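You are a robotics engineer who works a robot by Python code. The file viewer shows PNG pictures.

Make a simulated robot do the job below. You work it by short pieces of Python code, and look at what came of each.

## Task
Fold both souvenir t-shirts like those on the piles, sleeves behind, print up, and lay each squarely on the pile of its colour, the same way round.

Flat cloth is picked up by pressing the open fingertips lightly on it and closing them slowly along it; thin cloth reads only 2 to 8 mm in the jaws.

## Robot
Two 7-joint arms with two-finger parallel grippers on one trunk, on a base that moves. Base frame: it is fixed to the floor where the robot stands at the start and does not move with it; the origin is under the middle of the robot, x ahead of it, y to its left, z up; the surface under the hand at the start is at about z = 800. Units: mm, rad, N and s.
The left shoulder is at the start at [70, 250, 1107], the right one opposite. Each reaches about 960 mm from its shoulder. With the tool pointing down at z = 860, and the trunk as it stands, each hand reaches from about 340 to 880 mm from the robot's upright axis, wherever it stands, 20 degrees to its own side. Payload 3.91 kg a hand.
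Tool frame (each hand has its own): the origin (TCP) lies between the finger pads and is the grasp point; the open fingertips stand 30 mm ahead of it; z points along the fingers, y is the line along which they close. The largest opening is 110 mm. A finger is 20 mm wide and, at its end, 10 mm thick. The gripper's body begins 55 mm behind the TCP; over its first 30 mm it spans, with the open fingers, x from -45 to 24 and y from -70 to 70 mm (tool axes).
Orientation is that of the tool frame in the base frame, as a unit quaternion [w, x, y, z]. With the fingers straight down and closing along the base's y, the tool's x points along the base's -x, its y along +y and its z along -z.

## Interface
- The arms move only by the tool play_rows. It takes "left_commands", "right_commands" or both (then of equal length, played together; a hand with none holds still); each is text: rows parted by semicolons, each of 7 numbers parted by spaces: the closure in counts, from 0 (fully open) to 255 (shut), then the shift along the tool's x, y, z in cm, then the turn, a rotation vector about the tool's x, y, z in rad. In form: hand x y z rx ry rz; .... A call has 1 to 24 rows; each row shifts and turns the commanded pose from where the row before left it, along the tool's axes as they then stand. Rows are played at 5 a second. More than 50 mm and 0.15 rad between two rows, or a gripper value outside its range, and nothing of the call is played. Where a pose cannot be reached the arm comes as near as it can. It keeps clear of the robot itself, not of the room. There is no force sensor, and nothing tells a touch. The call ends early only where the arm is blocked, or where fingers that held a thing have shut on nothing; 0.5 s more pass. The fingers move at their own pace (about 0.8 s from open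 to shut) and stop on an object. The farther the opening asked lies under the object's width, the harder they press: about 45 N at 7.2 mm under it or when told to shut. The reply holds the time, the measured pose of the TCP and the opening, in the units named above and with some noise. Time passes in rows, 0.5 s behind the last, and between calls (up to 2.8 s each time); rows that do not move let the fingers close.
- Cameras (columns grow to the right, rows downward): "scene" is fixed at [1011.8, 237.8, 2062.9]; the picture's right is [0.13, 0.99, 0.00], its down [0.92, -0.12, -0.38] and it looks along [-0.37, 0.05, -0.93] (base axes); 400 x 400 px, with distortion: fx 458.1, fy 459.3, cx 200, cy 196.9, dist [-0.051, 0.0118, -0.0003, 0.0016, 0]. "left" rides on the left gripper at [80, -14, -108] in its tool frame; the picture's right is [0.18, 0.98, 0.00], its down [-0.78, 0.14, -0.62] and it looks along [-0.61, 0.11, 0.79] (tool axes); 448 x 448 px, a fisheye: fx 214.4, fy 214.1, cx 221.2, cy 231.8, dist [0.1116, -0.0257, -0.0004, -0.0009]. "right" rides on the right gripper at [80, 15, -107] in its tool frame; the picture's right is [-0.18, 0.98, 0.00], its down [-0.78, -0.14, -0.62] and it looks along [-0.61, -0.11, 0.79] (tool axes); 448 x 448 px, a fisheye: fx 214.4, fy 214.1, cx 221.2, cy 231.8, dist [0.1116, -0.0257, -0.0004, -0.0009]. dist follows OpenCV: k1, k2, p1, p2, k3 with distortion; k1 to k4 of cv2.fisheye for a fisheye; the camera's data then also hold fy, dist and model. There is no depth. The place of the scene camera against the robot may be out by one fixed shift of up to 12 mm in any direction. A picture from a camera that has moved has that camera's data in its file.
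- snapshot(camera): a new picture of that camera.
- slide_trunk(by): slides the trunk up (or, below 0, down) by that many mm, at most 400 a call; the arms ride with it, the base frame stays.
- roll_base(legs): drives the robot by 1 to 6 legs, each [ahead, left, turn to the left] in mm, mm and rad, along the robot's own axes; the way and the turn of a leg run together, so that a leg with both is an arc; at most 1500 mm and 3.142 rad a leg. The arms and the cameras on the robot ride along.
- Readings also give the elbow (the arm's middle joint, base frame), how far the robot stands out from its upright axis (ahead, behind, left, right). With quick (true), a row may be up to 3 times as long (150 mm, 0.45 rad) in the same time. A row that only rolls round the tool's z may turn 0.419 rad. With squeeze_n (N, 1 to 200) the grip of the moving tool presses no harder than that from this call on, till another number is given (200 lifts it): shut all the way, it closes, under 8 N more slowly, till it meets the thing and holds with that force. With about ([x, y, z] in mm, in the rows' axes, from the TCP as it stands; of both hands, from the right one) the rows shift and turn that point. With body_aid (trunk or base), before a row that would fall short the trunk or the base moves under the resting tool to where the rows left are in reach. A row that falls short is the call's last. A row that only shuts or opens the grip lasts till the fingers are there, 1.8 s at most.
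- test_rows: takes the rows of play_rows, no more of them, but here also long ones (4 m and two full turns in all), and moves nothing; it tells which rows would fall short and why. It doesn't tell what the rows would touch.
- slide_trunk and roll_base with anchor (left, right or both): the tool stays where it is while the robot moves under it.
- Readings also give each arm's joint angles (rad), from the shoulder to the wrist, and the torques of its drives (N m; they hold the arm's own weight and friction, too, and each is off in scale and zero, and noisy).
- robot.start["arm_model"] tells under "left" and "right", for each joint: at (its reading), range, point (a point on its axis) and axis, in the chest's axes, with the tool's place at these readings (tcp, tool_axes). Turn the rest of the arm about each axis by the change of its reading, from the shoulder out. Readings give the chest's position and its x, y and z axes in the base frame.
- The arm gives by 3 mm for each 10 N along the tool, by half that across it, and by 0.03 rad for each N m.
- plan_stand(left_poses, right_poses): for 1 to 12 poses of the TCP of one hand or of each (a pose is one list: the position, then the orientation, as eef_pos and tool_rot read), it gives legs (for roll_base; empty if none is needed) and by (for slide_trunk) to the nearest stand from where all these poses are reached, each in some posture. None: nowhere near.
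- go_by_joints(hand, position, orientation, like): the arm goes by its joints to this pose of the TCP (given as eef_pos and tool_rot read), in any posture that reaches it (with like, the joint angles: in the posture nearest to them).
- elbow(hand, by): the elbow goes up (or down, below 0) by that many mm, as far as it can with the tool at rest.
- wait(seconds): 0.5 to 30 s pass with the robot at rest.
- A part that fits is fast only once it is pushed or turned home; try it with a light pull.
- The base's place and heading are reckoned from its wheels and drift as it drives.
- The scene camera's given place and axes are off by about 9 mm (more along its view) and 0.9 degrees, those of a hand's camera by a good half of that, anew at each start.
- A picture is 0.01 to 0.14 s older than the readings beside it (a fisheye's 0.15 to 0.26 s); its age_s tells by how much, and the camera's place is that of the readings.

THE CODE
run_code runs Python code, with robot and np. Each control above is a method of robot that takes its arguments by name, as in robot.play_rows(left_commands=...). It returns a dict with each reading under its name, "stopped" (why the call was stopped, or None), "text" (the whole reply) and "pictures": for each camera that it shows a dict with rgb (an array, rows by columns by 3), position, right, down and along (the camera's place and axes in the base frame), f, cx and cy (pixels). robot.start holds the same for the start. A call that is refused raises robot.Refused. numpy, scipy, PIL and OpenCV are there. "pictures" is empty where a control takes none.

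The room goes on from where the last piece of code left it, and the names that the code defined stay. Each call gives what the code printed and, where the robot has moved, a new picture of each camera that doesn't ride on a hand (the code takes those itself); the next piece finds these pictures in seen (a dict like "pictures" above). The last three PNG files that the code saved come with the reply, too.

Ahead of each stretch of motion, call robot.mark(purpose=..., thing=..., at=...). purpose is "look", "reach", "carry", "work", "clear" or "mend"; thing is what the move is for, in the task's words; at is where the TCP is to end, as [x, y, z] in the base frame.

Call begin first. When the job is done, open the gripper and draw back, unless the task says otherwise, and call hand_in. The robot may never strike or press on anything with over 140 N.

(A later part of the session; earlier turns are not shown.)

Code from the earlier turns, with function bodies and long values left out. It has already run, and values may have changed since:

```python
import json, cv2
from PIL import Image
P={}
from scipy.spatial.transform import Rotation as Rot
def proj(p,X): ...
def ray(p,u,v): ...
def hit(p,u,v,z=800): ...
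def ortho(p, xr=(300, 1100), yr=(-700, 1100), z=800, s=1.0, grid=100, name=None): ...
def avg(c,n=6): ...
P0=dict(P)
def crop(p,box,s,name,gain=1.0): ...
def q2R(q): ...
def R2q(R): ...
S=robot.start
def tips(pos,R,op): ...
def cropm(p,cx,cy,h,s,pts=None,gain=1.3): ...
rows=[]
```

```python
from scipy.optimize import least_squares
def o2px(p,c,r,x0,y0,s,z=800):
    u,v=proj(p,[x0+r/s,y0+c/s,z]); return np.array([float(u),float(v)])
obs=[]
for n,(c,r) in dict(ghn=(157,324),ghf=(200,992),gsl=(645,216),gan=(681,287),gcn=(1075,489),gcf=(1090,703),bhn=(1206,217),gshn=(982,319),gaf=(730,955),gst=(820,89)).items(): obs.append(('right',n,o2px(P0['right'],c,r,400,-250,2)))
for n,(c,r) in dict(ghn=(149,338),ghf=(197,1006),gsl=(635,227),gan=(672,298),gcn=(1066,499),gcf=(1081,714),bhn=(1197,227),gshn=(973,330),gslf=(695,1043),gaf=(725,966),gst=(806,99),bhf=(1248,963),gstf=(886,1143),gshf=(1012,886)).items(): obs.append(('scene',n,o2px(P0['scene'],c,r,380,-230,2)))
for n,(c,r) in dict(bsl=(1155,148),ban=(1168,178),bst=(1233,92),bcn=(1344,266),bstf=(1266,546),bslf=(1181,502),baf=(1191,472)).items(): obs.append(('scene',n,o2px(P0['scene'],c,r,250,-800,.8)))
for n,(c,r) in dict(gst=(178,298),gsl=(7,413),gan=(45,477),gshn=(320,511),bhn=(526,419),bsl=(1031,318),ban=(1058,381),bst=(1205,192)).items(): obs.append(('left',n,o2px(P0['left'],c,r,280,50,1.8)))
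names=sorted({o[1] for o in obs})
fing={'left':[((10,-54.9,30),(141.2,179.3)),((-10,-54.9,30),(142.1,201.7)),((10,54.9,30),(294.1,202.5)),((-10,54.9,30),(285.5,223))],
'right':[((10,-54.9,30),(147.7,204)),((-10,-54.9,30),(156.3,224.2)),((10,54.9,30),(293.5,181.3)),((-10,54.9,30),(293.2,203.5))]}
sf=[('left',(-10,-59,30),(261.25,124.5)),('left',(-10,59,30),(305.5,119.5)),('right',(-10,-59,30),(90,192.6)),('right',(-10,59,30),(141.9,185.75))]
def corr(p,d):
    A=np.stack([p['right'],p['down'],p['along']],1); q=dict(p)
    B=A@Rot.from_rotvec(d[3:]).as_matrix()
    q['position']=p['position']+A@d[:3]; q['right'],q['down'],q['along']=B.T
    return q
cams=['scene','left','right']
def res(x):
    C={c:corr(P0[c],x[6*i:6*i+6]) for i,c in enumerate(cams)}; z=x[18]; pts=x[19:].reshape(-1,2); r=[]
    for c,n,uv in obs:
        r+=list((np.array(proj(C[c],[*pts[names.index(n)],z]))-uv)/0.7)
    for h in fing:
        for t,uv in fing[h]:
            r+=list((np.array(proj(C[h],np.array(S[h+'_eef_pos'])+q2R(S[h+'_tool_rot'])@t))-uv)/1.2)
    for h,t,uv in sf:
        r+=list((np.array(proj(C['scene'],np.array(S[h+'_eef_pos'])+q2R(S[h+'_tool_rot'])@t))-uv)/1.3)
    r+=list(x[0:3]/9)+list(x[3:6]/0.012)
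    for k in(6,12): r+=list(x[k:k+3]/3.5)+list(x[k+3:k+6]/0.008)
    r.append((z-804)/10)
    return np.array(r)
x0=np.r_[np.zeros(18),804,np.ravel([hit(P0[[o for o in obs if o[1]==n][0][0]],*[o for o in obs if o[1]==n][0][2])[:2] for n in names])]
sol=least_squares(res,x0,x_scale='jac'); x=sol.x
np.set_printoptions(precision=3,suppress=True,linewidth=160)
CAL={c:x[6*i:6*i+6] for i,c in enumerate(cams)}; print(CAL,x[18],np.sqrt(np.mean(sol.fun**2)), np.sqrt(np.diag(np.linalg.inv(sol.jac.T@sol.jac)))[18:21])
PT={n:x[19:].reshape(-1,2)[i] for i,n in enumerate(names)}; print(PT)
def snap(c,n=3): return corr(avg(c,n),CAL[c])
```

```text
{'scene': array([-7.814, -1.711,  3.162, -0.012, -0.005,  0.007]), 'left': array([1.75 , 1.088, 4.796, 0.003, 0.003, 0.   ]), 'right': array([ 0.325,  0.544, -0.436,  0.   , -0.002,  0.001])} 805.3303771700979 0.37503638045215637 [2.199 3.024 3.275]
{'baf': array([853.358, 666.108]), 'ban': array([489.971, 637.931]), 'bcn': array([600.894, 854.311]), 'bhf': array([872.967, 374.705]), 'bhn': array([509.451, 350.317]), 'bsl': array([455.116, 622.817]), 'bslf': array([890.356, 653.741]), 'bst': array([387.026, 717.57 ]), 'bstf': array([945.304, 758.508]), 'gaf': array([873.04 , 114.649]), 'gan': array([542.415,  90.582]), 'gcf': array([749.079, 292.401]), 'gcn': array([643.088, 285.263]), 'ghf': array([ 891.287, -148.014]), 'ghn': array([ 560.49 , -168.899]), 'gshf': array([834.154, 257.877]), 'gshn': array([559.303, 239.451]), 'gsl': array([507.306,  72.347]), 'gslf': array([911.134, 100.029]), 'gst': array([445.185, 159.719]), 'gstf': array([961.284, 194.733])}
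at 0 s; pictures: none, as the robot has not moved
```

```python
from scipy.spatial.transform import Slerp
R0=np.diag([-1.,1,-1]); D=np.radians
def ori(psi,tau=0,roll=0):
    # yaw psi; tau>0: fingers point to the side opposite the camera; roll>0: fingers point to tool +y
    return Rot.from_euler('z',D(psi)).as_matrix()@Rot.from_euler('y',-D(tau)).as_matrix()@Rot.from_euler('x',D(roll)).as_matrix()@R0
def cnt(op): return float(np.clip(255*(1-op/110),0,255))
ST={'last':robot.start}
CMD={h:(np.array(S[h+'_eef_pos']),q2R(S[h+'_tool_rot']),110.) for h in('left','right')}
def meas(h): r=ST['last']; return np.array(r[h+'_eef_pos']),q2R(r[h+'_tool_rot'])
def sync(h): CMD[h]=(*meas(h),CMD[h][2])
def torows(start,poses):
    p,R,_=start; out=[]
    for q,Q,op in poses:
        d=R.T@(q-p)/10; rv=Rot.from_matrix(R.T@Q).as_rotvec()
        out.append(f"{cnt(op):.0f} "+" ".join(f"{a:.3f}" for a in d)+" "+" ".join(f"{a:.5f}" for a in rv)); p,R=q,Q
    return out
def steps(start,poses):
    p,R,_=start; a=[]
    for q,Q,op in poses:
        a.append((np.linalg.norm(q-p),np.linalg.norm(Rot.from_matrix(R.T@Q).as_rotvec()))); p,R=q,Q
    return np.array(a).max(0)
def show(r):
    print('t',r.get('time_s'),'stopped',r['stopped'])
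    for h in('left','right'):
        p,R=meas(h)
        print(h,p,'err',p-CMD[h][0],'rot',Rot.from_matrix(R@CMD[h][1].T).as_rotvec(),'open',r[h+'_opening'],'\n   q',r[h+'_joint angles'],'tq',r[h+'_joint torques'],'elb',r[h+'_elbow'])
def play(L=None,R=None,test=False,quiet=False,**kw):
    n=len(L or R); T={'left':L,'right':R}
    if test:
        # test_rows takes 24 rows: thin out
        idx=np.unique(np.linspace(0,n-1,min(n,24)).round().astype(int))
        a={h+'_commands':'; '.join(torows(CMD[h],[T[h][i] for i in idx])) for h in T if T[h]}
        print({h:steps(CMD[h],T[h]) for h in T if T[h]},n); print(robot.test_rows(**a)['text']); return
    for h in T:
        if T[h]:
            s=steps(CMD[h],T[h]); assert s[0]<=50 and s[1]<=0.15,(h,s)
    for i in range(0,n,24):
        a={h+'_commands':'; '.join(torows(CMD[h],T[h][i:i+24])) for h in T if T[h]}
        r=robot.play_rows(**a,**kw); ST['last']=r
        for h in T:
            if T[h]: CMD[h]=T[h][i:i+24][-1]
        if r['stopped']: print(r['text']); break
    if not quiet: show(r)
    return r
def ease(n,k=0.25):
    # trapezoid speed profile, n steps
    t=(np.arange(n)+.5)/n; v=np.minimum(1,np.minimum(t,1-t)/k+0.15) if k>0 else np.ones(n); return np.cumsum(v)/v.sum()
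from scipy.interpolate import PchipInterpolator, CubicSpline
def path(keys,n,ts=None,G=(0,0,30),k=0.25,smooth=True):
    # keys: (point of G, R, opening); returns TCP poses
    G=np.array(G,float); pts=np.array([a[0] for a in keys],float)
    if ts is None:
        d=np.r_[0,np.cumsum(np.linalg.norm(np.diff(pts,axis=0),axis=1)+1e-3)]; ts=d/d[-1]
    ts=np.array(ts,float); ts=ts/ts[-1]; s=np.clip(ease(n,k),0,1)
    X=PchipInterpolator(ts,pts)(s) if smooth else np.stack([np.interp(s,ts,pts[:,j]) for j in range(3)],1)
    Rs=Slerp(ts,Rot.from_matrix([a[1] for a in keys]))(s).as_matrix(); op=np.interp(s,ts,[a[2] for a in keys])
    return [(X[i]-Rs[i]@G,Rs[i],op[i]) for i in range(n)]
def here(h,G=(0,0,30)): p,R,o=CMD[h]; return (p+R@np.array(G,float),R,o)
gO=(PT['ghn']+PT['ghf'])/2; gu=(PT['gcn']+PT['gcf'])/2-gO; gu/=np.linalg.norm(gu); gv=np.array([gu[1],-gu[0]])
def gp(a,b,z): return np.r_[gO+a*gu+b*gv,z]
gpsi=np.degrees(np.arctan2(gv[1],gv[0])); print(gO,gu,gpsi)
for n in PT:
    if n[0]=='g': print(n,(PT[n]-gO)@gu,(PT[n]-gO)@gv)
G1=(9,0,30)
RL=ori(gpsi-10,30); RR=ori(gpsi,30)
pl=gp(329,-231,835); pr=gp(29,-155,835)
L=path([here('left',G1),(pl+[-5,25,70],RL,38),(pl,RL,38)],15,G=G1)
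R=path([here('right',G1),(pr+[-5,-10,70],RR,38),(pr,RR,38)],15,G=G1)
play(L,R,test=True)
```

```text
[ 725.888 -158.456] [-0.066  0.998] 3.81221128363032
gaf 262.7173926800601 164.98435359283312
gan 260.68620237177896 -166.50934131636666
gcf 448.31815653698254 53.11561972031807
gcn 448.24230904722367 -53.11561972031796
ghf -0.5772423137054971 165.72668439602228
ghn 0.5772423137055042 -165.7266843960224
gshf 408.2133947547734 135.70704666849412
gshn 408.10240630161053 -139.76067761502685
gsl 244.82550212678217 -202.75329199891715
gslf 245.59736653659658 202.0214606128513
gst 336.1342657932954 -258.9278073706957
gstf 336.7574889620892 258.3576125955777
{'left': array([45.113,  0.052]), 'right': array([39.271,  0.053])} 15
every row is in reach
at 0 s; pictures: scene
```

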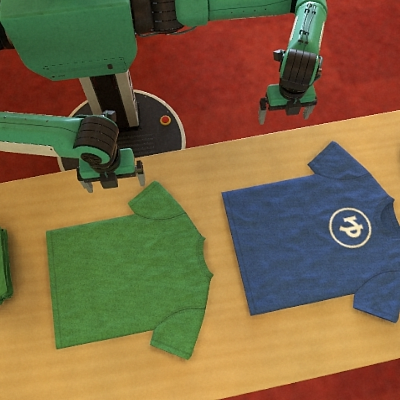

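```python
robot.mark(purpose='reach',thing='green t-shirt, near sleeve and hem corner',at=list(L[-1][0]-[0,0,33]))
r=play(L,R)
V1={c:snap(c) for c in cams}
for c,n in(('left','a.png'),('right','b.png')):
    Image.fromarray(V1[c]['rgb']).resize((1120,1120),Image.BICUBIC).save(n)
```

```text
t 4.2 stopped None
left [466.3 154.6 866.6] err [-0.061 -0.634  1.119] rot [-0.005 -0.001  0.003] open 38.0 
   q [-1.152, 2.492, 0.846, 2.396, 0.859, -1.087, 1.857] tq [13.97, 2.48, 5.97, 0.12, -0.62, -0.05, 0.04] elb [375.1, 480.1, 1228.9]
right [ 561.8 -141.4  866.3] err [-0.313 -1.095  0.819] rot [ 0.004 -0.003 -0.003] open 36.9 
   q [1.651, 0.714, -1.883, 2.119, -2.203, 1.234, -1.635] tq [16.65, -0.61, 8.26, 1.21, -0.93, 0.12, 0.4] elb [384.1, -498.0, 1127.0]
at 4 s; pictures: scene, a.png, b.png
```

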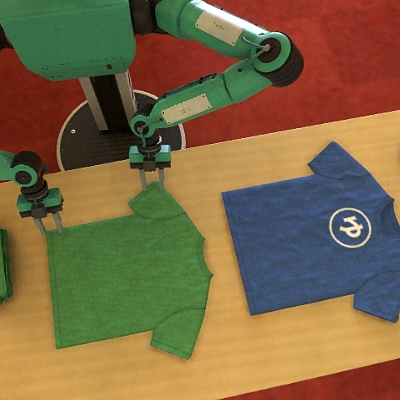

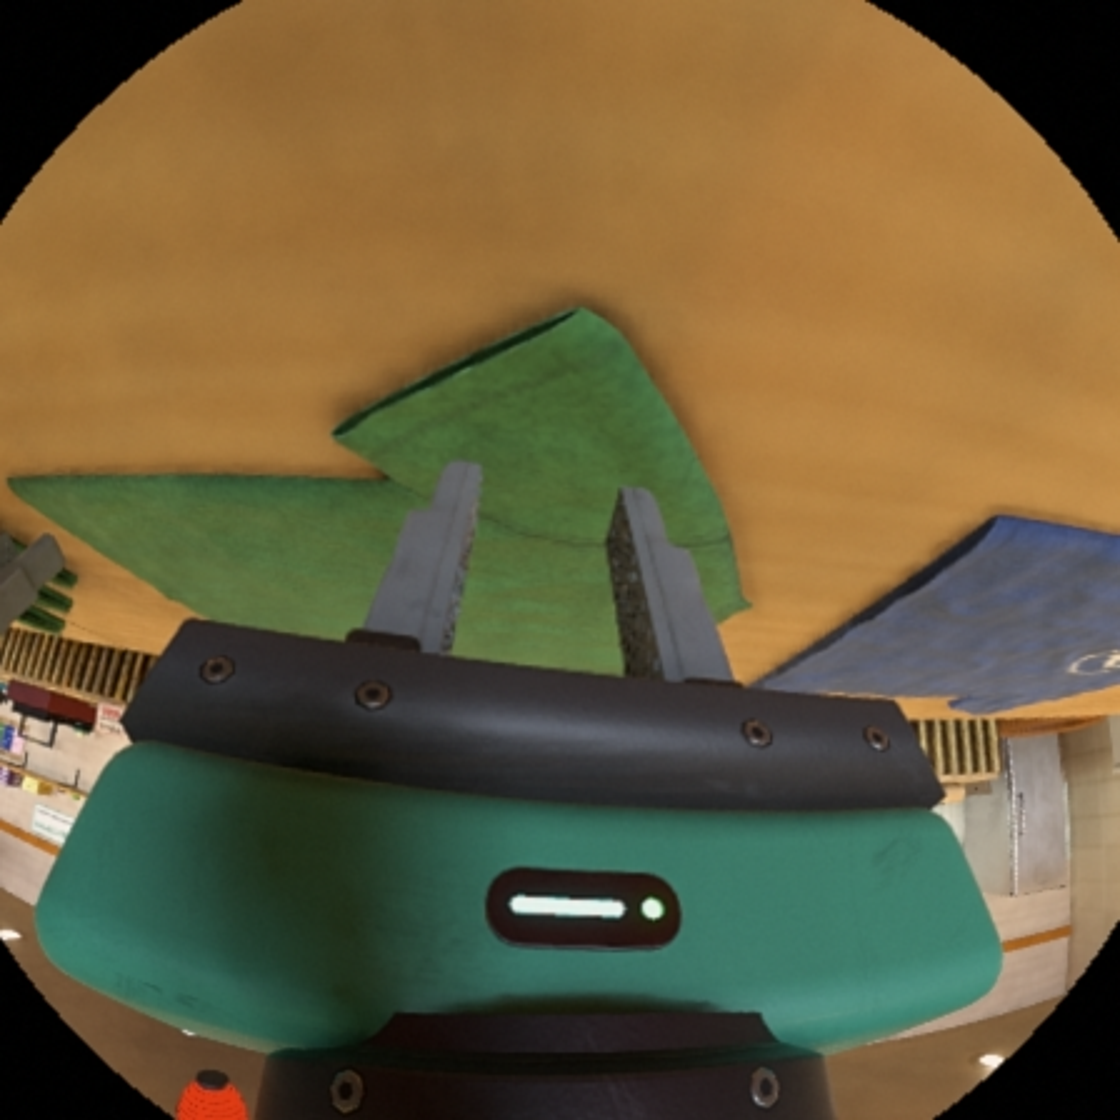

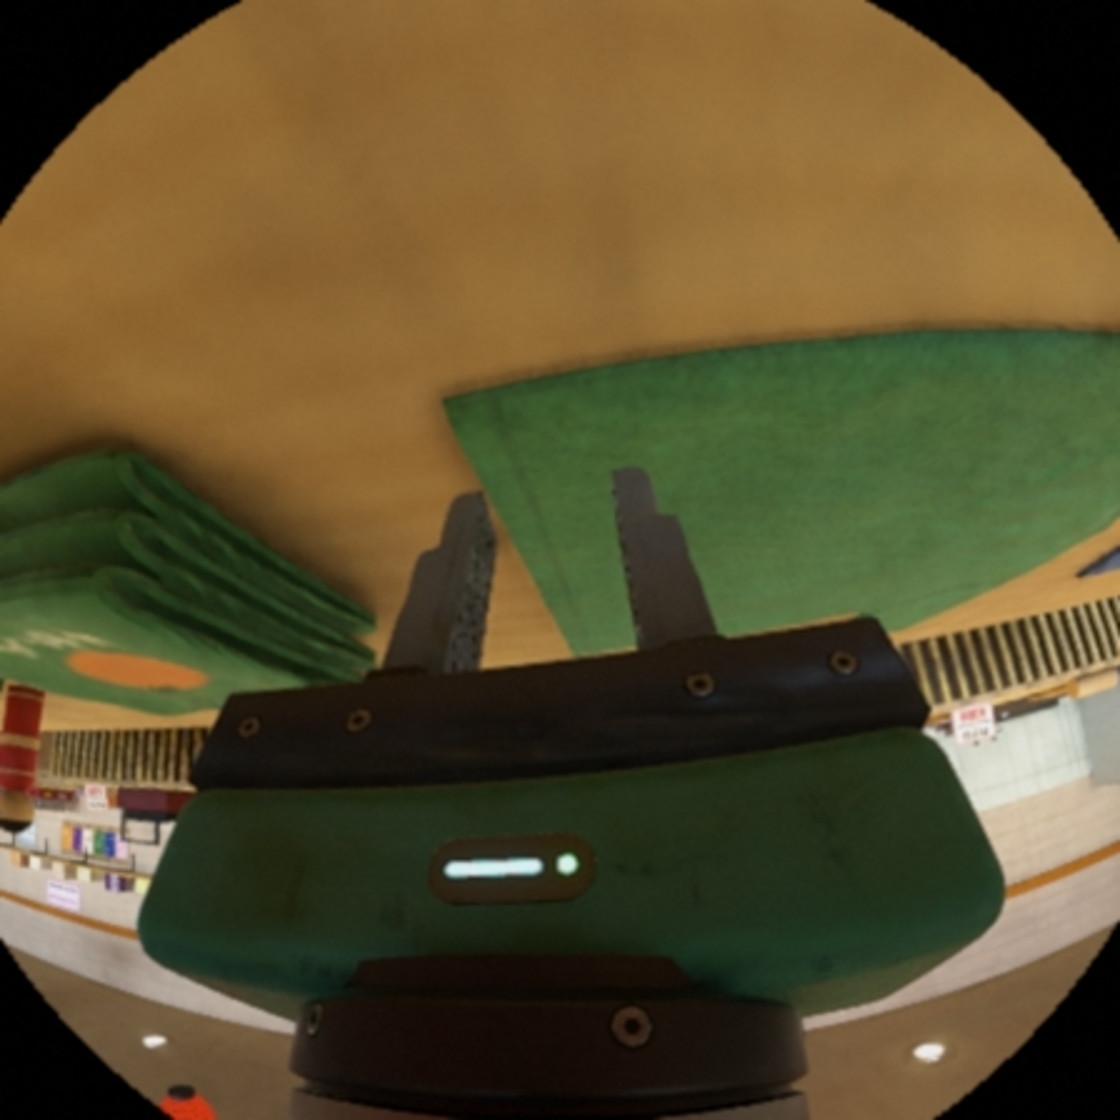

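```python
def tri(views):
    A=np.zeros((3,3));b=np.zeros(3)
    for p,uv in views:
        w=ray(p,*uv); M=np.eye(3)-np.outer(w,w); A+=M; b+=M@p['position']
    X=np.linalg.solve(A,b); return X,[float(np.linalg.norm(np.array(proj(p,X))-uv)) for p,uv in views]
C0={c:corr(P0[c],CAL[c]) for c in cams}
f=lambda c,r,s=2.5:np.array([c/s-.5,r/s-.5])
new=[('left','gst',f(581,307)),('left','gsl',f(332,434)),('left','gan',f(388,480)),('left','ghn',f(8,480)),('left','gcn',f(753,605)),('left','bhn',f(999,517)),('right','ghn',f(443,400))]
for c,n,uv in new:
    print(c,n,tri([(V1[c],uv)]+[(C0[o[0]],o[2]) for o in obs if o[1]==n]),PT[n],hit(V1[c],*uv,803))
def marks(im,pts,xr,yr,s,col=(255,0,0)):
    for q in pts: cv2.circle(im,(int((q[1]-yr[0])*s),int((q[0]-xr[0])*s)),3,col,-1)
    return im
def contacts(h,op=None):
    p,R=meas(h); o=op or ST['last'][h+'_opening']; return tips(p,R,o)
a=marks(ortho(V1['left'],(400,600),(40,280),803,3,20),list(contacts('left'))+list(PT.values()),(400,600),(40,280),3)
b=marks(ortho(V1['right'],(480,680),(-240,0),803,3,20),list(contacts('right'))+list(PT.values()),(480,680),(-240,0),3)
Image.fromarray(np.hstack([b,a])).save('a.png')
crop(V1['right'],(0,165,170,300),7,'b.png',2.0)
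```

```text
left gst (array([444.347, 158.096, 801.512]), [3.6285778256289993, 1.1676852160186464, 0.46298271896679594, 1.063911981275002]) [445.185 159.719] [440.831 156.477 803.   ]
left gsl (array([506.72 ,  71.455, 804.802]), [2.5844916461911303, 0.9648757994906006, 0.35825046605728544, 0.5422767929333601]) [507.306  72.347] [506.641  68.965 803.   ]
left gan (array([541.739,  88.099, 802.277]), [5.020956271021886, 1.55489969350297, 0.8138303155560903, 0.7158742867873844]) [542.415  90.582] [536.592  84.465 803.   ]
left ghn (array([ 559.005, -170.699,  803.873]), [1.9072024351875811, 1.0463767891411835, 0.33660702149988797]) [ 560.49  -168.899] [ 559.42  -176.852  803.   ]
left gcn (array([643.25 , 285.218, 800.29 ]), [1.7247067193844405, 1.1497585420465468, 0.6123702475231048]) [643.088 285.263] [632.681 278.489 803.   ]
left bhn (array([509.06 , 350.464, 802.396]), [2.5836749320500374, 0.671891323229779, 0.32119731870627266, 1.5049733208124252]) [509.451 350.317] [503.611 344.702 803.   ]
right ghn (array([ 560.509, -169.014,  805.888]), [0.6333406339577006, 0.2924796657920089, 0.11452384508492605]) [ 560.49  -168.899] [ 563.874 -170.399  803.   ]
at 4 s; pictures: a.png, b.png
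```

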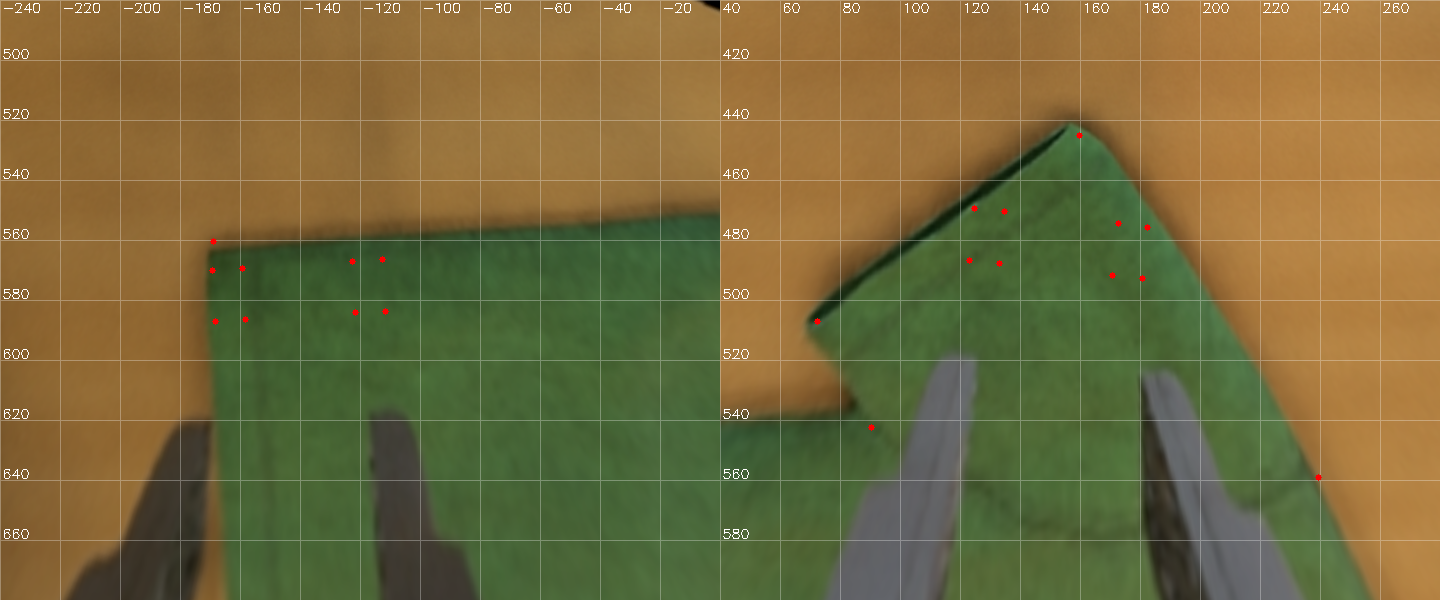

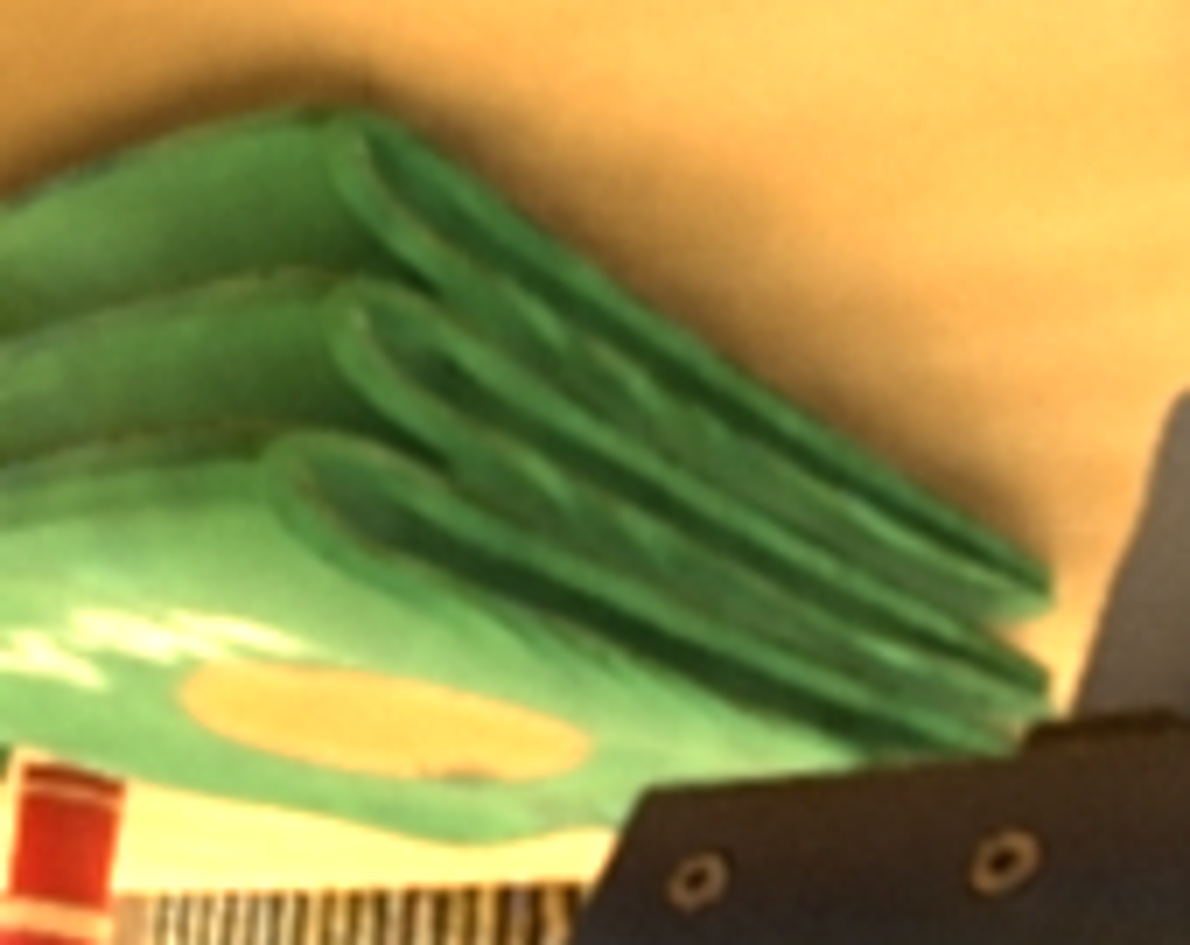

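```python
for DD in(130,100):
    kl=[here('left',G1),(gp(329,-231,801),RL,0),(gp(329,-231-DD+8,835),ori(gpsi-10,0),0),(gp(329,-231-DD+60,900),ori(gpsi-5,-10),0),(gp(329,-85-DD,920),ori(gpsi,-20),0),(gp(329,50-DD,820),ori(gpsi+10,-45),0)]
    kr=[here('right',G1),(gp(29,-155,801),RR,0),(gp(29,-155-DD+4,825),ori(gpsi,10),0),(gp(29,-155-DD+30,850),ori(gpsi,-5),0),(gp(29,-85-DD,860),ori(gpsi,-20),0),(gp(29,-25-DD,820),ori(gpsi,-45),0)]
    play(path(kl,24,ts=[0,1,3,4,5,7],G=G1,k=0),path(kr,24,ts=[0,1,3,4,5,7],G=G1,k=0),test=True)
```

```text
{'left': array([33.133,  0.076]), 'right': array([25.769,  0.076])} 24
left hand would fall short: row 3, 18, 19, 20, 21, 22, 23, 24 (row 3: joint 1, 2 at its end (1 is at the shoulder); short by 5.0 mm and 0.0 rad; another posture of the arm reaches the last pose; with body_aid the robot looks for a place from which the rows are in reach)
{'left': array([33.133,  0.076]), 'right': array([19.42 ,  0.076])} 24
left hand would fall short: row 3, 18, 19, 20, 21, 22, 23, 24 (row 3: joint 1, 2 at its end (1 is at the shoulder); short by 5.0 mm and 0.0 rad; another posture of the arm reaches the last pose; with body_aid the robot looks for a place from which the rows are in reach)
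at 4 s; pictures: scene
```

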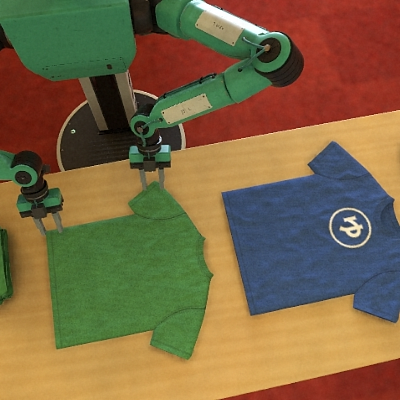

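```python
AM=S['arm_model']
def chest(r=None):
    r=r or ST['last']; return np.array(r['chest position']),np.array(r['chest axes']).T
def rod(a,t):
    K=np.array([[0,-a[2],a[1]],[a[2],0,-a[0]],[-a[1],a[0],0]]); return np.eye(3)+np.sin(t)*K+(1-np.cos(t))*K@K
MOD={h:dict(at=np.array(AM[h]['at']),pt=np.array(AM[h]['point']),ax=np.array(AM[h]['axis'])/np.linalg.norm(AM[h]['axis'],axis=1)[:,None],tcp=np.array(AM[h]['tcp']),R=Rot.from_matrix(np.array(AM[h]['tool_axes']).T).as_matrix(),rg=np.array(AM[h]['range'])) for h in AM}
def fk(h,q,ch=None):
    m=MOD[h]; t,R=ch if ch is not None else chest(); t=t.copy(); pts=[];axs=[]
    for i in range(7):
        pts.append(R@m['pt'][i]+t); axs.append(R@m['ax'][i])
        Ri=rod(m['ax'][i],q[i]-m['at'][i]); t=t+R@(m['pt'][i]-Ri@m['pt'][i]); R=R@Ri
    return R@m['tcp']+t,R@m['R'],np.array(pts),np.array(axs)
def ik(h,p,Rt,q0,ch=None,it=60,center=0.0):
    q=np.array(q0,float); rg=MOD[h]['rg']; mid=rg.mean(1); half=(rg[:,1]-rg[:,0])/2
    for k in range(it):
        x,R,pts,axs=fk(h,q,ch); e=np.r_[(p-x)/300,Rot.from_matrix(Rt@R.T).as_rotvec()]
        J=np.vstack([np.cross(axs,x-pts).T/300,axs.T])
        free=np.ones(7,bool)
        for _ in range(3):
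            Jf=J*free; Ji=Jf.T@np.linalg.inv(Jf@Jf.T+1e-3*np.eye(6)); dq=Ji@e
            if center and k<it-10: dq+=(np.eye(7)-Ji@Jf)@(-center*((q-mid)/half)**5*free)
            bad=((q<=rg[:,0]+.011)&(dq<0))|((q>=rg[:,1]-.011)&(dq>0))
            if not (bad&free).any(): break
            free&=~bad
        dq*=min(1,0.3/(np.abs(dq).max()+1e-9)); q=np.clip(q+dq,rg[:,0]+.01,rg[:,1]-.01)
        if not center and np.abs(e).max()<1e-4: break
    x,R,pts,_=fk(h,q,ch)
    return q,np.linalg.norm(p-x),np.linalg.norm(Rot.from_matrix(Rt@R.T).as_rotvec()),pts
for h in('left','right'):
    x,R,pts,_=fk(h,ST['last'][h+'_joint angles']); print(x-meas(h)[0],Rot.from_matrix(R@meas(h)[1].T).as_rotvec(),pts[3])
print(chest())
rng=np.random.default_rng(0)
def sols(h,p,R,n=60,ch=None):
    out=[]; rg=MOD[h]['rg']
    for i in range(n):
        q,e,er,pts=ik(h,p,R,rng.uniform(rg[:,0],rg[:,1]),ch,it=80,center=0.15)
        if e<2 and er<.02 and not any(np.abs(q-o[0]).max()<0.4 for o in out): out.append((q,pts[3],np.minimum(q-rg[:,0],rg[:,1]-q).min()))
    return out
for o in sols('left',*CMD['left'][:2]): print(o)
```

```text
[-2.54  -2.135  2.499] [ 0.002 -0.003 -0.001] [ 375.026  477.314 1229.531]
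[-3.357 -1.532  1.597] [ 0.003 -0.003  0.001] [ 384.417 -499.99  1125.348]
(array([   3.8,    0. , 1107.2]), array([[ 1.   ,  0.   ,  0.004],
       [-0.   ,  1.   ,  0.   ],
       [-0.004,  0.   ,  1.   ]]))
(array([-1.09 ,  2.539,  0.761,  2.387,  0.849, -1.017,  1.905]), array([ 376.175,  462.468, 1251.77 ]), np.float64(0.026278278476374872))
(array([ 1.36 ,  0.848, -1.615,  2.386, -2.336,  1.471, -1.667]), array([ 343.398,  534.516, 1049.178]), np.float64(0.12699267373701373))
(array([-1.081,  2.547,  0.751,  2.386, -2.293,  1.008, -1.228]), array([ 376.387,  459.901, 1255.095]), np.float64(0.018359989014618883))
(array([ 1.271,  0.848, -1.519,  2.387,  0.79 , -1.516,  1.431]), array([ 337.572,  534.549, 1026.83 ]), np.float64(0.12655352986914492))
(array([ 0.149, -0.391, -0.103,  2.387, -0.382, -1.997, -0.303]), array([144.455,  93.881, 745.711]), np.float64(0.010000000000000009))
(array([ 0.149, -0.391, -0.102,  2.387,  2.76 ,  1.997,  2.838]), array([144.487,  93.894, 745.713]), np.float64(0.010000000000000009))
at 4 s; pictures: none, as the robot has not moved
```

```python
qa=np.array(ST['last']['left_joint angles'])
for dz0,dz1 in((0,0),(60,0),(60,60)):
  q0=ik('left',CMD['left'][0]+[0,0,dz0],CMD['left'][1],qa)[0]
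  for seed in([1.27,0.85,-1.52,2.39,0.79,-1.52,1.43],[1.7,0.8,-1.95,2.39,0.85,-1.2,1.7]):
    q1,e,er,_=ik('left',CMD['left'][0]+[0,0,dz1],CMD['left'][1],seed)
    print(dz0,dz1,q1,e)
    W=[fk('left',q0+(q1-q0)*s) for s in np.linspace(0,1,9)]
    print(np.array([w[0] for w in W]).T.round(0), [round(tips(w[0],w[1],38)[:,2].min()) for w in W])
```

```text
0 0 [ 1.27   0.848 -1.518  2.387  0.79  -1.517  1.43 ] 4.771596889845216e-06
[[466. 498. 481. 448. 429. 435. 452. 465. 466.]
 [155. 300. 411. 468. 465. 411. 324. 231. 155.]
 [865. 909. 933. 921. 885. 850. 836. 845. 865.]] [834, 875, 900, 889, 854, 816, 801, 810, 834]
0 0 [ 1.713  0.79  -1.999  2.387  0.849 -1.275  1.658] 1.001569115742936e-05
[[466. 497. 473. 440. 431. 445. 460. 463. 466.]
 [155. 313. 426. 470. 442. 361. 262. 184. 155.]
 [865. 912. 934. 911. 869. 841. 839. 852. 865.]] [834, 879, 902, 880, 833, 803, 800, 814, 834]
60 0 [ 1.27   0.848 -1.518  2.387  0.79  -1.517  1.43 ] 4.771596889845216e-06
[[466. 493. 478. 451. 436. 442. 457. 466. 466.]
 [155. 290. 394. 447. 445. 395. 314. 226. 155.]
 [925. 958. 970. 949. 908. 870. 852. 854. 865.]] [894, 925, 938, 918, 875, 835, 816, 819, 834]
60 0 [ 1.713  0.79  -1.999  2.387  0.849 -1.275  1.658] 1.001569115742936e-05
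[[466. 492. 471. 445. 440. 453. 464. 464. 466.]
 [155. 301. 406. 447. 420. 345. 253. 180. 155.]
 [925. 961. 969. 940. 895. 864. 856. 860. 865.]] [894, 929, 939, 906, 858, 825, 817, 822, 834]
60 60 [ 1.379  0.845 -1.427  2.413  0.965 -1.588  1.417] 4.999749009096298e-05
[[466. 492. 476. 450. 438. 446. 461. 469. 466.]
 [155. 288. 389. 440. 436. 386. 307. 223. 155.]
 [925. 965. 983. 969. 935. 907. 898. 908. 925.]] [894, 932, 952, 939, 902, 871, 861, 872, 894]
60 60 [ 1.843  0.811 -1.927  2.413  1.038 -1.304  1.599] 4.2884880038929247e-05
[[466. 491. 471. 446. 444. 458. 468. 467. 466.]
 [155. 299. 400. 438. 411. 337. 248. 179. 155.]
 [925. 968. 984. 962. 926. 905. 906. 916. 925.]] [894, 936, 954, 928, 888, 865, 866, 878, 894]
at 4 s; pictures: none, as the robot has not moved
```

```python
q1,e,er,_=ik('left',CMD['left'][0]+[0,0,15],CMD['left'][1],[1.6,0.8,-1.8,2.39,0.85,-1.3,1.6])
qm=ik('left',np.array([440,440,975.]),fk('left',(qa+q1)/2)[1],(qa+q1)/2)[0]
print(qm,q1)
for a,b in((qa,qm),(qm,q1)):
    W=[fk('left',a+(b-a)*s) for s in np.linspace(0,1,9)]
    print(np.array([w[0] for w in W]).T.round(0), [round(tips(w[0],w[1],38)[:,2].min()) for w in W])
def track(h,poses,q0=None,ch=None,every=3):
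    q=np.array(q0 if q0 is not None else ST['last'][h+'_joint angles'])
    for i,(p,R,o) in enumerate(poses):
        q,e,er,pts=ik(h,p,R,q,ch,it=25,center=0.1)
        if i%every==0 or e>2 or i==len(poses)-1: print(i,p.round(0),q.round(2),'elb',pts[3].round(0),'e',round(e,1),round(er,3))
    return q
DD=130
kl=[here('left',G1),(gp(329,-231,801),RL,0),(gp(329,-231-DD+8,835),ori(gpsi-10,0),0),(gp(329,-231-DD+60,900),ori(gpsi-5,-10),0),(gp(329,-85-DD,920),ori(gpsi,-20),0),(gp(329,50-DD,820),ori(gpsi+10,-45),0)]
track('left',path(kl,24,ts=[0,1,3,4,5,7],G=G1,k=0),q1)
```

```text
[ 0.335  1.621 -0.258  2.396  1.129 -1.448  1.579] [ 1.612  0.828 -1.837  2.396  0.881 -1.364  1.576]
[[464. 491. 500. 494. 480. 463. 449. 441. 440.]
 [152. 231. 302. 363. 410. 441. 456. 456. 440.]
 [869. 905. 940. 969. 987. 993. 991. 983. 975.]] [838, 872, 907, 936, 955, 962, 961, 951, 941]
[[440. 446. 455. 464. 471. 473. 472. 469. 466.]
 [440. 414. 377. 332. 285. 240. 200. 171. 155.]
 [975. 948. 926. 910. 900. 894. 889. 885. 880.]] [941, 912, 889, 872, 862, 856, 853, 851, 849]
0 [466. 155. 851.] [ 1.48  0.83 -1.79  2.38  0.78 -1.38  1.55] elb [ 352.  530. 1077.] e 0.0 0.0
3 [465. 155. 832.] [ 1.31  0.84 -1.66  2.35  0.77 -1.43  1.47] elb [ 343.  532. 1035.] e 0.0 0.0
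6 [410. 150. 843.] [ 1.36  0.81 -1.63  2.4   1.06 -1.51  1.5 ] elb [ 353.  525. 1047.] e 0.0 0.0
9 [361. 145. 863.] [ 1.48  0.78 -1.67  2.43  1.38 -1.51  1.54] elb [ 367.  516. 1079.] e 0.0 0.0
12 [402. 148. 918.] [ 1.65  0.77 -1.66  2.24  1.73 -1.53  1.42] elb [ 370.  513. 1130.] e 0.0 0.0
15 [478. 154. 943.] [ 1.7   0.72 -1.69  1.93  1.93 -1.6   1.24] elb [ 383.  495. 1148.] e 0.0 0.0
18 [551. 161. 935.] [ 1.66  0.61 -1.71  1.58  2.06 -1.7   1.08] elb [ 407.  462. 1136.] e 0.0 0.0
21 [615. 167. 887.] [ 1.54  0.47 -1.71  1.17  2.12 -1.83  0.92] elb [ 436.  411. 1094.] e 0.0 0.0
23 [651. 171. 835.] [ 1.42  0.32 -1.69  0.79  2.11 -1.94  0.77] elb [ 452.  353. 1049.] e 0.0 0.0
at 4 s; pictures: none, as the robot has not moved
```

```python
pm,Rm,_,_=fk('left',qm)
robot.mark(purpose='reach',thing='green t-shirt, near sleeve (left arm to a posture that reaches the fold)',at=list(CMD['left'][0]))
r=robot.go_by_joints(hand='left',position=list(pm),orientation=R2q(Rm),like=list(qm)); ST['last']=r; print(r['stopped'],r['left_joint angles'],r['left_eef_pos'],r['time_s'])
V2=snap('left')
if not r['stopped']:
    tgt=CMD['left'][0]+[0,0,15]
    r=robot.go_by_joints(hand='left',position=list(tgt),orientation=R2q(RL),like=list(q1)); ST['last']=r
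    CMD['left']=(tgt,RL,38); show(r)
V3=snap('left')
Image.fromarray(V2['rgb']).resize((896,896),Image.BICUBIC).save('a.png')
for o in [V3]:
    a=marks(ortho(o,(400,600),(40,280),803,3,20),list(contacts('left'))+list(PT.values()),(400,600),(40,280),3)
Image.fromarray(a).save('b.png')
```

```text
None [0.281, 1.625, -0.194, 2.407, 1.133, -1.463, 1.588] [440.1, 440.9, 975.4] 9.1
t 13.1 stopped None
left [466.4 155.7 880.7] err [0.039 0.466 0.219] rot [-0.001 -0.003  0.002] open 38.0 
   q [1.562, 0.829, -1.778, 2.407, 0.871, -1.408, 1.567] tq [14.04, 0.8, 6.95, 0.78, -0.46, 0.05, 0.02] elb [355.0, 532.0, 1101.0]
right [ 562.  -141.2  866.1] err [-0.113 -0.895  0.619] rot [ 0.002 -0.003 -0.004] open 36.9 
   q [1.648, 0.716, -1.88, 2.119, -2.204, 1.236, -1.637] tq [16.69, -0.39, 8.55, 1.66, -1.03, 0.15, 0.44] elb [383.9, -498.0, 1125.9]
at 13 s; pictures: scene, a.png, b.png
```

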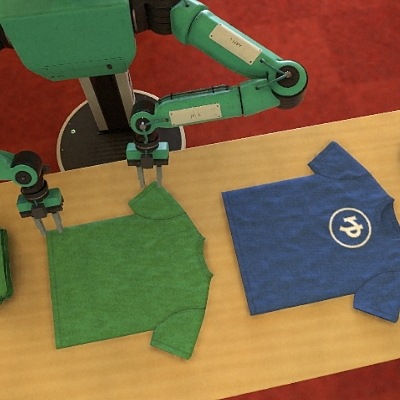

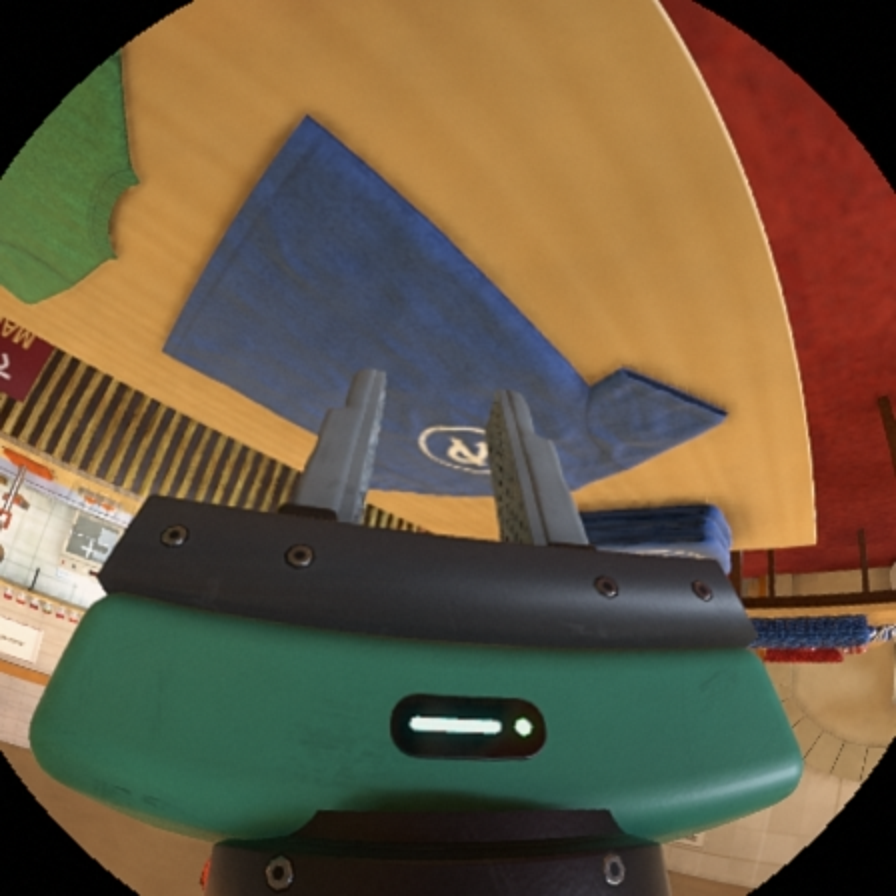

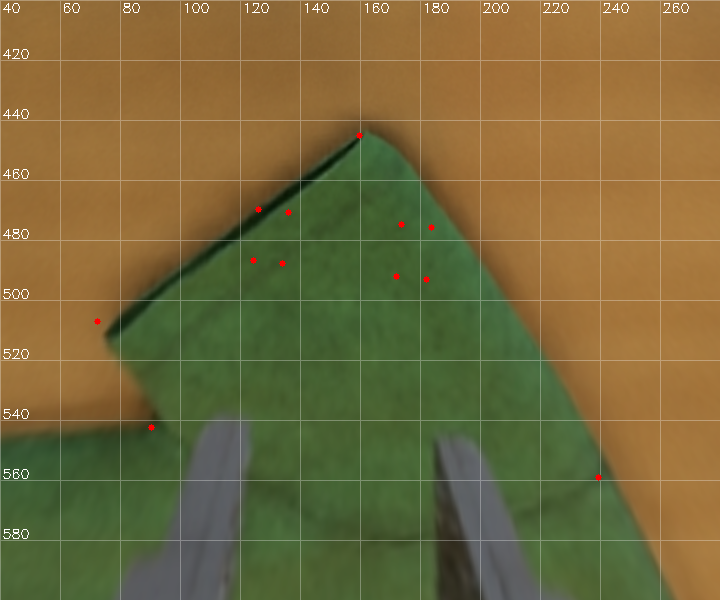

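```python
pl=gp(333,-228,800.5); pr=gp(32,-152,801.5)
L=path([here('left',G1),(pl+[0,0,12],RL,38),(pl,RL,38)],6,ts=[0,1,2],G=G1,k=0)
R=path([here('right',G1),(pr+[0,0,12],RR,38),(pr,RR,38)],6,ts=[0,1,2],G=G1,k=0)
robot.mark(purpose='reach',thing='green t-shirt, near sleeve and hem corner',at=list(L[-1][0]))
r=play(L,R)
def hands(name='a.png',box=(120,100,330,280),s=4,gain=1.3):
    global V
    V={c:snap(c) for c in cams}
    ims=[np.array(Image.fromarray(np.clip(V[c]['rgb']*gain,0,255).astype(np.uint8)).crop(box).resize(((box[2]-box[0])*s,(box[3]-box[1])*s),Image.BICUBIC)) for c in('right','left')]
    Image.fromarray(np.hstack(ims)).save(name)
hands()
```

```text
t 14.4 stopped None
left [468.7 159.5 833.6] err [-0.389  0.075  2.619] rot [-0.003 -0.007  0.002] open 38.0 
   q [1.459, 0.831, -1.829, 2.365, 0.726, -1.361, 1.574] tq [11.82, 0.48, 4.95, 1.87, 0.17, 0.0, 0.05] elb [351.9, 531.9, 1071.0]
right [ 564.7 -138.   836.6] err [-0.207 -0.888  4.619] rot [ 0.002 -0.007 -0.004] open 37.2 
   q [1.59, 0.695, -1.901, 2.086, -2.276, 1.213, -1.613] tq [11.24, -1.57, 4.95, 0.7, -0.1, -0.1, 0.24] elb [389.9, -491.2, 1107.9]
at 15 s; pictures: scene, a.png
```

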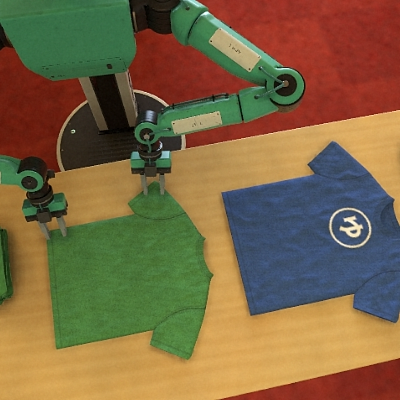

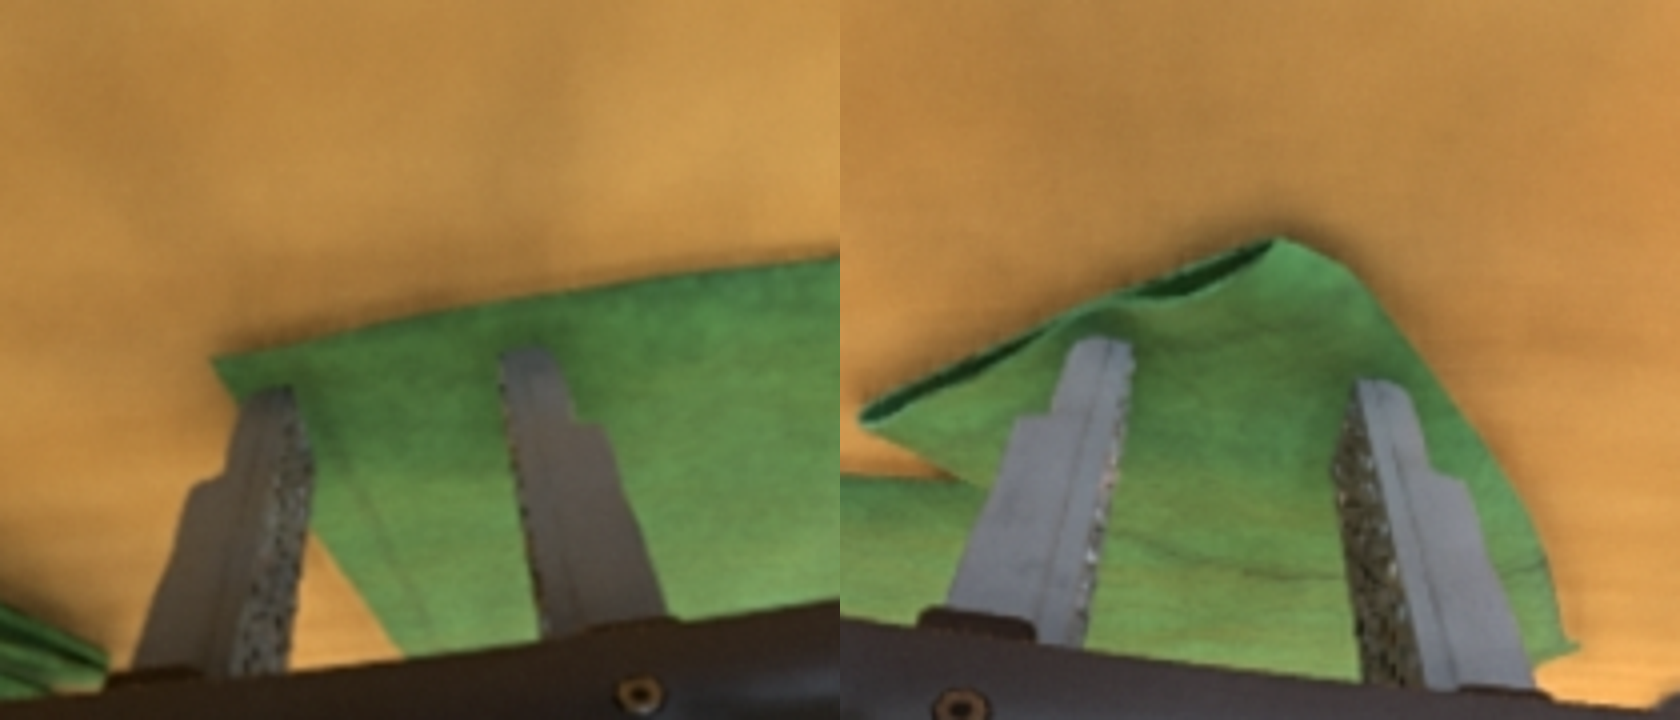

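```python
def closing(h,ops,shift=(0,0,0)):
    p,R,o=CMD[h]; sh=np.array(shift,float)
    return [(p+sh*(1-op/o),R,op) for op in ops]
ops=[32,26,20,14,7,0,0]
robot.mark(purpose='work',thing='green t-shirt: pinch near sleeve and hem corner',at=list(CMD['left'][0]))
r=play(closing('left',ops),closing('right',ops,np.r_[gu*8,1]))
hands()
```

```text
t 16.7 stopped None
left [468.7 159.2 833.5] err [-0.389 -0.225  2.519] rot [-0.004  0.001  0.001] open 2.7 
   q [1.459, 0.834, -1.826, 2.363, 0.738, -1.354, 1.567] tq [11.46, 2.08, 4.45, 1.58, 0.29, -0.26, 0.05] elb [351.0, 533.0, 1071.1]
right [ 564.5 -130.6  836.6] err [ 0.125 -1.47   3.619] rot [-0.003 -0.005  0.001] open 2.3 
   q [1.59, 0.672, -1.897, 2.079, -2.269, 1.223, -1.611] tq [13.41, -1.61, 6.53, 1.58, -0.41, -0.15, 0.31] elb [395.2, -484.2, 1108.1]
at 17 s; pictures: scene, a.png
```

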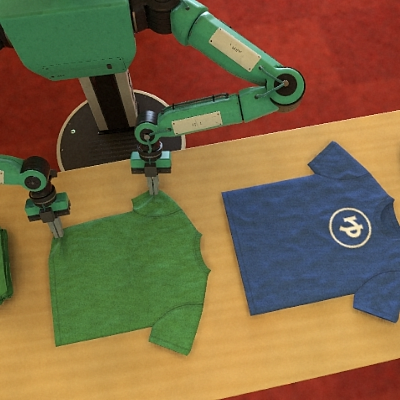

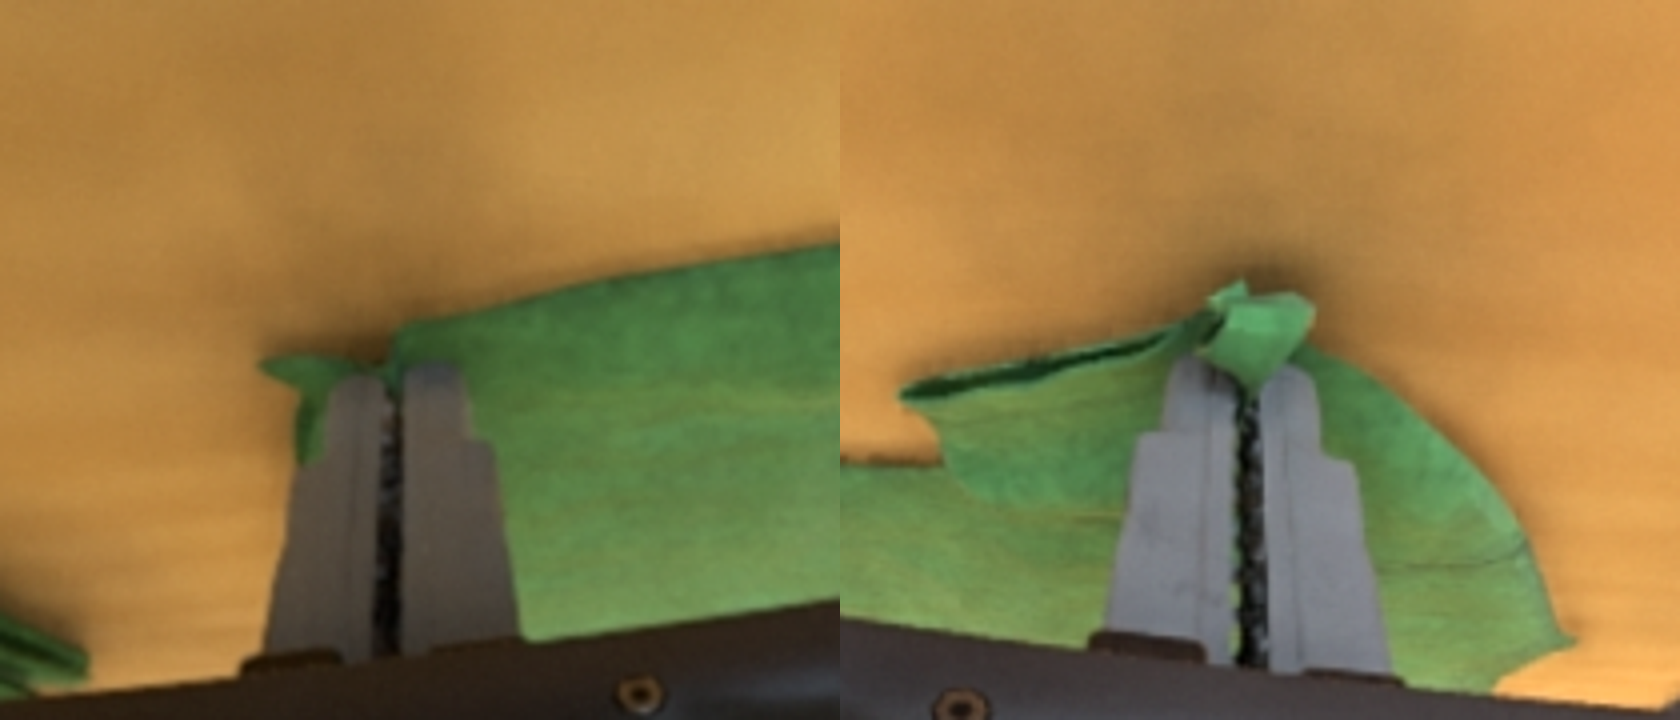

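```python
DD=125
a=here('left',G1); b=here('right',G1)
dv=np.r_[gv,0]; du=np.r_[gu,0]; Z=np.array([0,0,1.])
L=path([a,(a[0]+Z*18-dv*8,ori(gpsi-10,27),0),(a[0]+Z*36-dv*(DD-8),ori(gpsi-8,8),0)],8,ts=[0,1,4],G=G1)
R=path([b,(b[0]+Z*16-dv*8,ori(gpsi,27),0),(b[0]+Z*26-dv*(DD-3),ori(gpsi,12),0)],8,ts=[0,1,4],G=G1)
robot.mark(purpose='work',thing='green t-shirt: draw nearer for folding',at=list(L[-1][0]))
play(L,R,test=True)
r=play(L,R)
hands(box=(40,60,420,300),s=2)
ortho(V['scene'],(300,1000),(-350,450),804,1.5,50,'b.png')
```

```text
{'left': array([26.035,  0.067]), 'right': array([27.784,  0.053])} 8
every row is in reach
t 19.1 stopped None
left [364.2 150.1 868. ] err [-0.036 -0.423  0.539] rot [0.003 0.001 0.001] open 2.7 
   q [1.546, 0.784, -1.744, 2.487, 1.267, -1.484, 1.655] tq [12.54, 0.64, 6.31, 0.8, 0.03, -0.07, -0.01] elb [367.0, 518.1, 1098.1]
right [ 452.6 -137.9  860.5] err [ 0.205 -1.308  0.784] rot [ 0.005 -0.001 -0.002] open 1.9 
   q [1.655, 0.728, -1.857, 2.272, -1.89, 1.337, -1.611] tq [15.62, -0.53, 7.7, 1.42, -0.67, 0.22, 0.22] elb [381.0, -502.0, 1129.1]
at 20 s; pictures: scene, a.png, b.png
```

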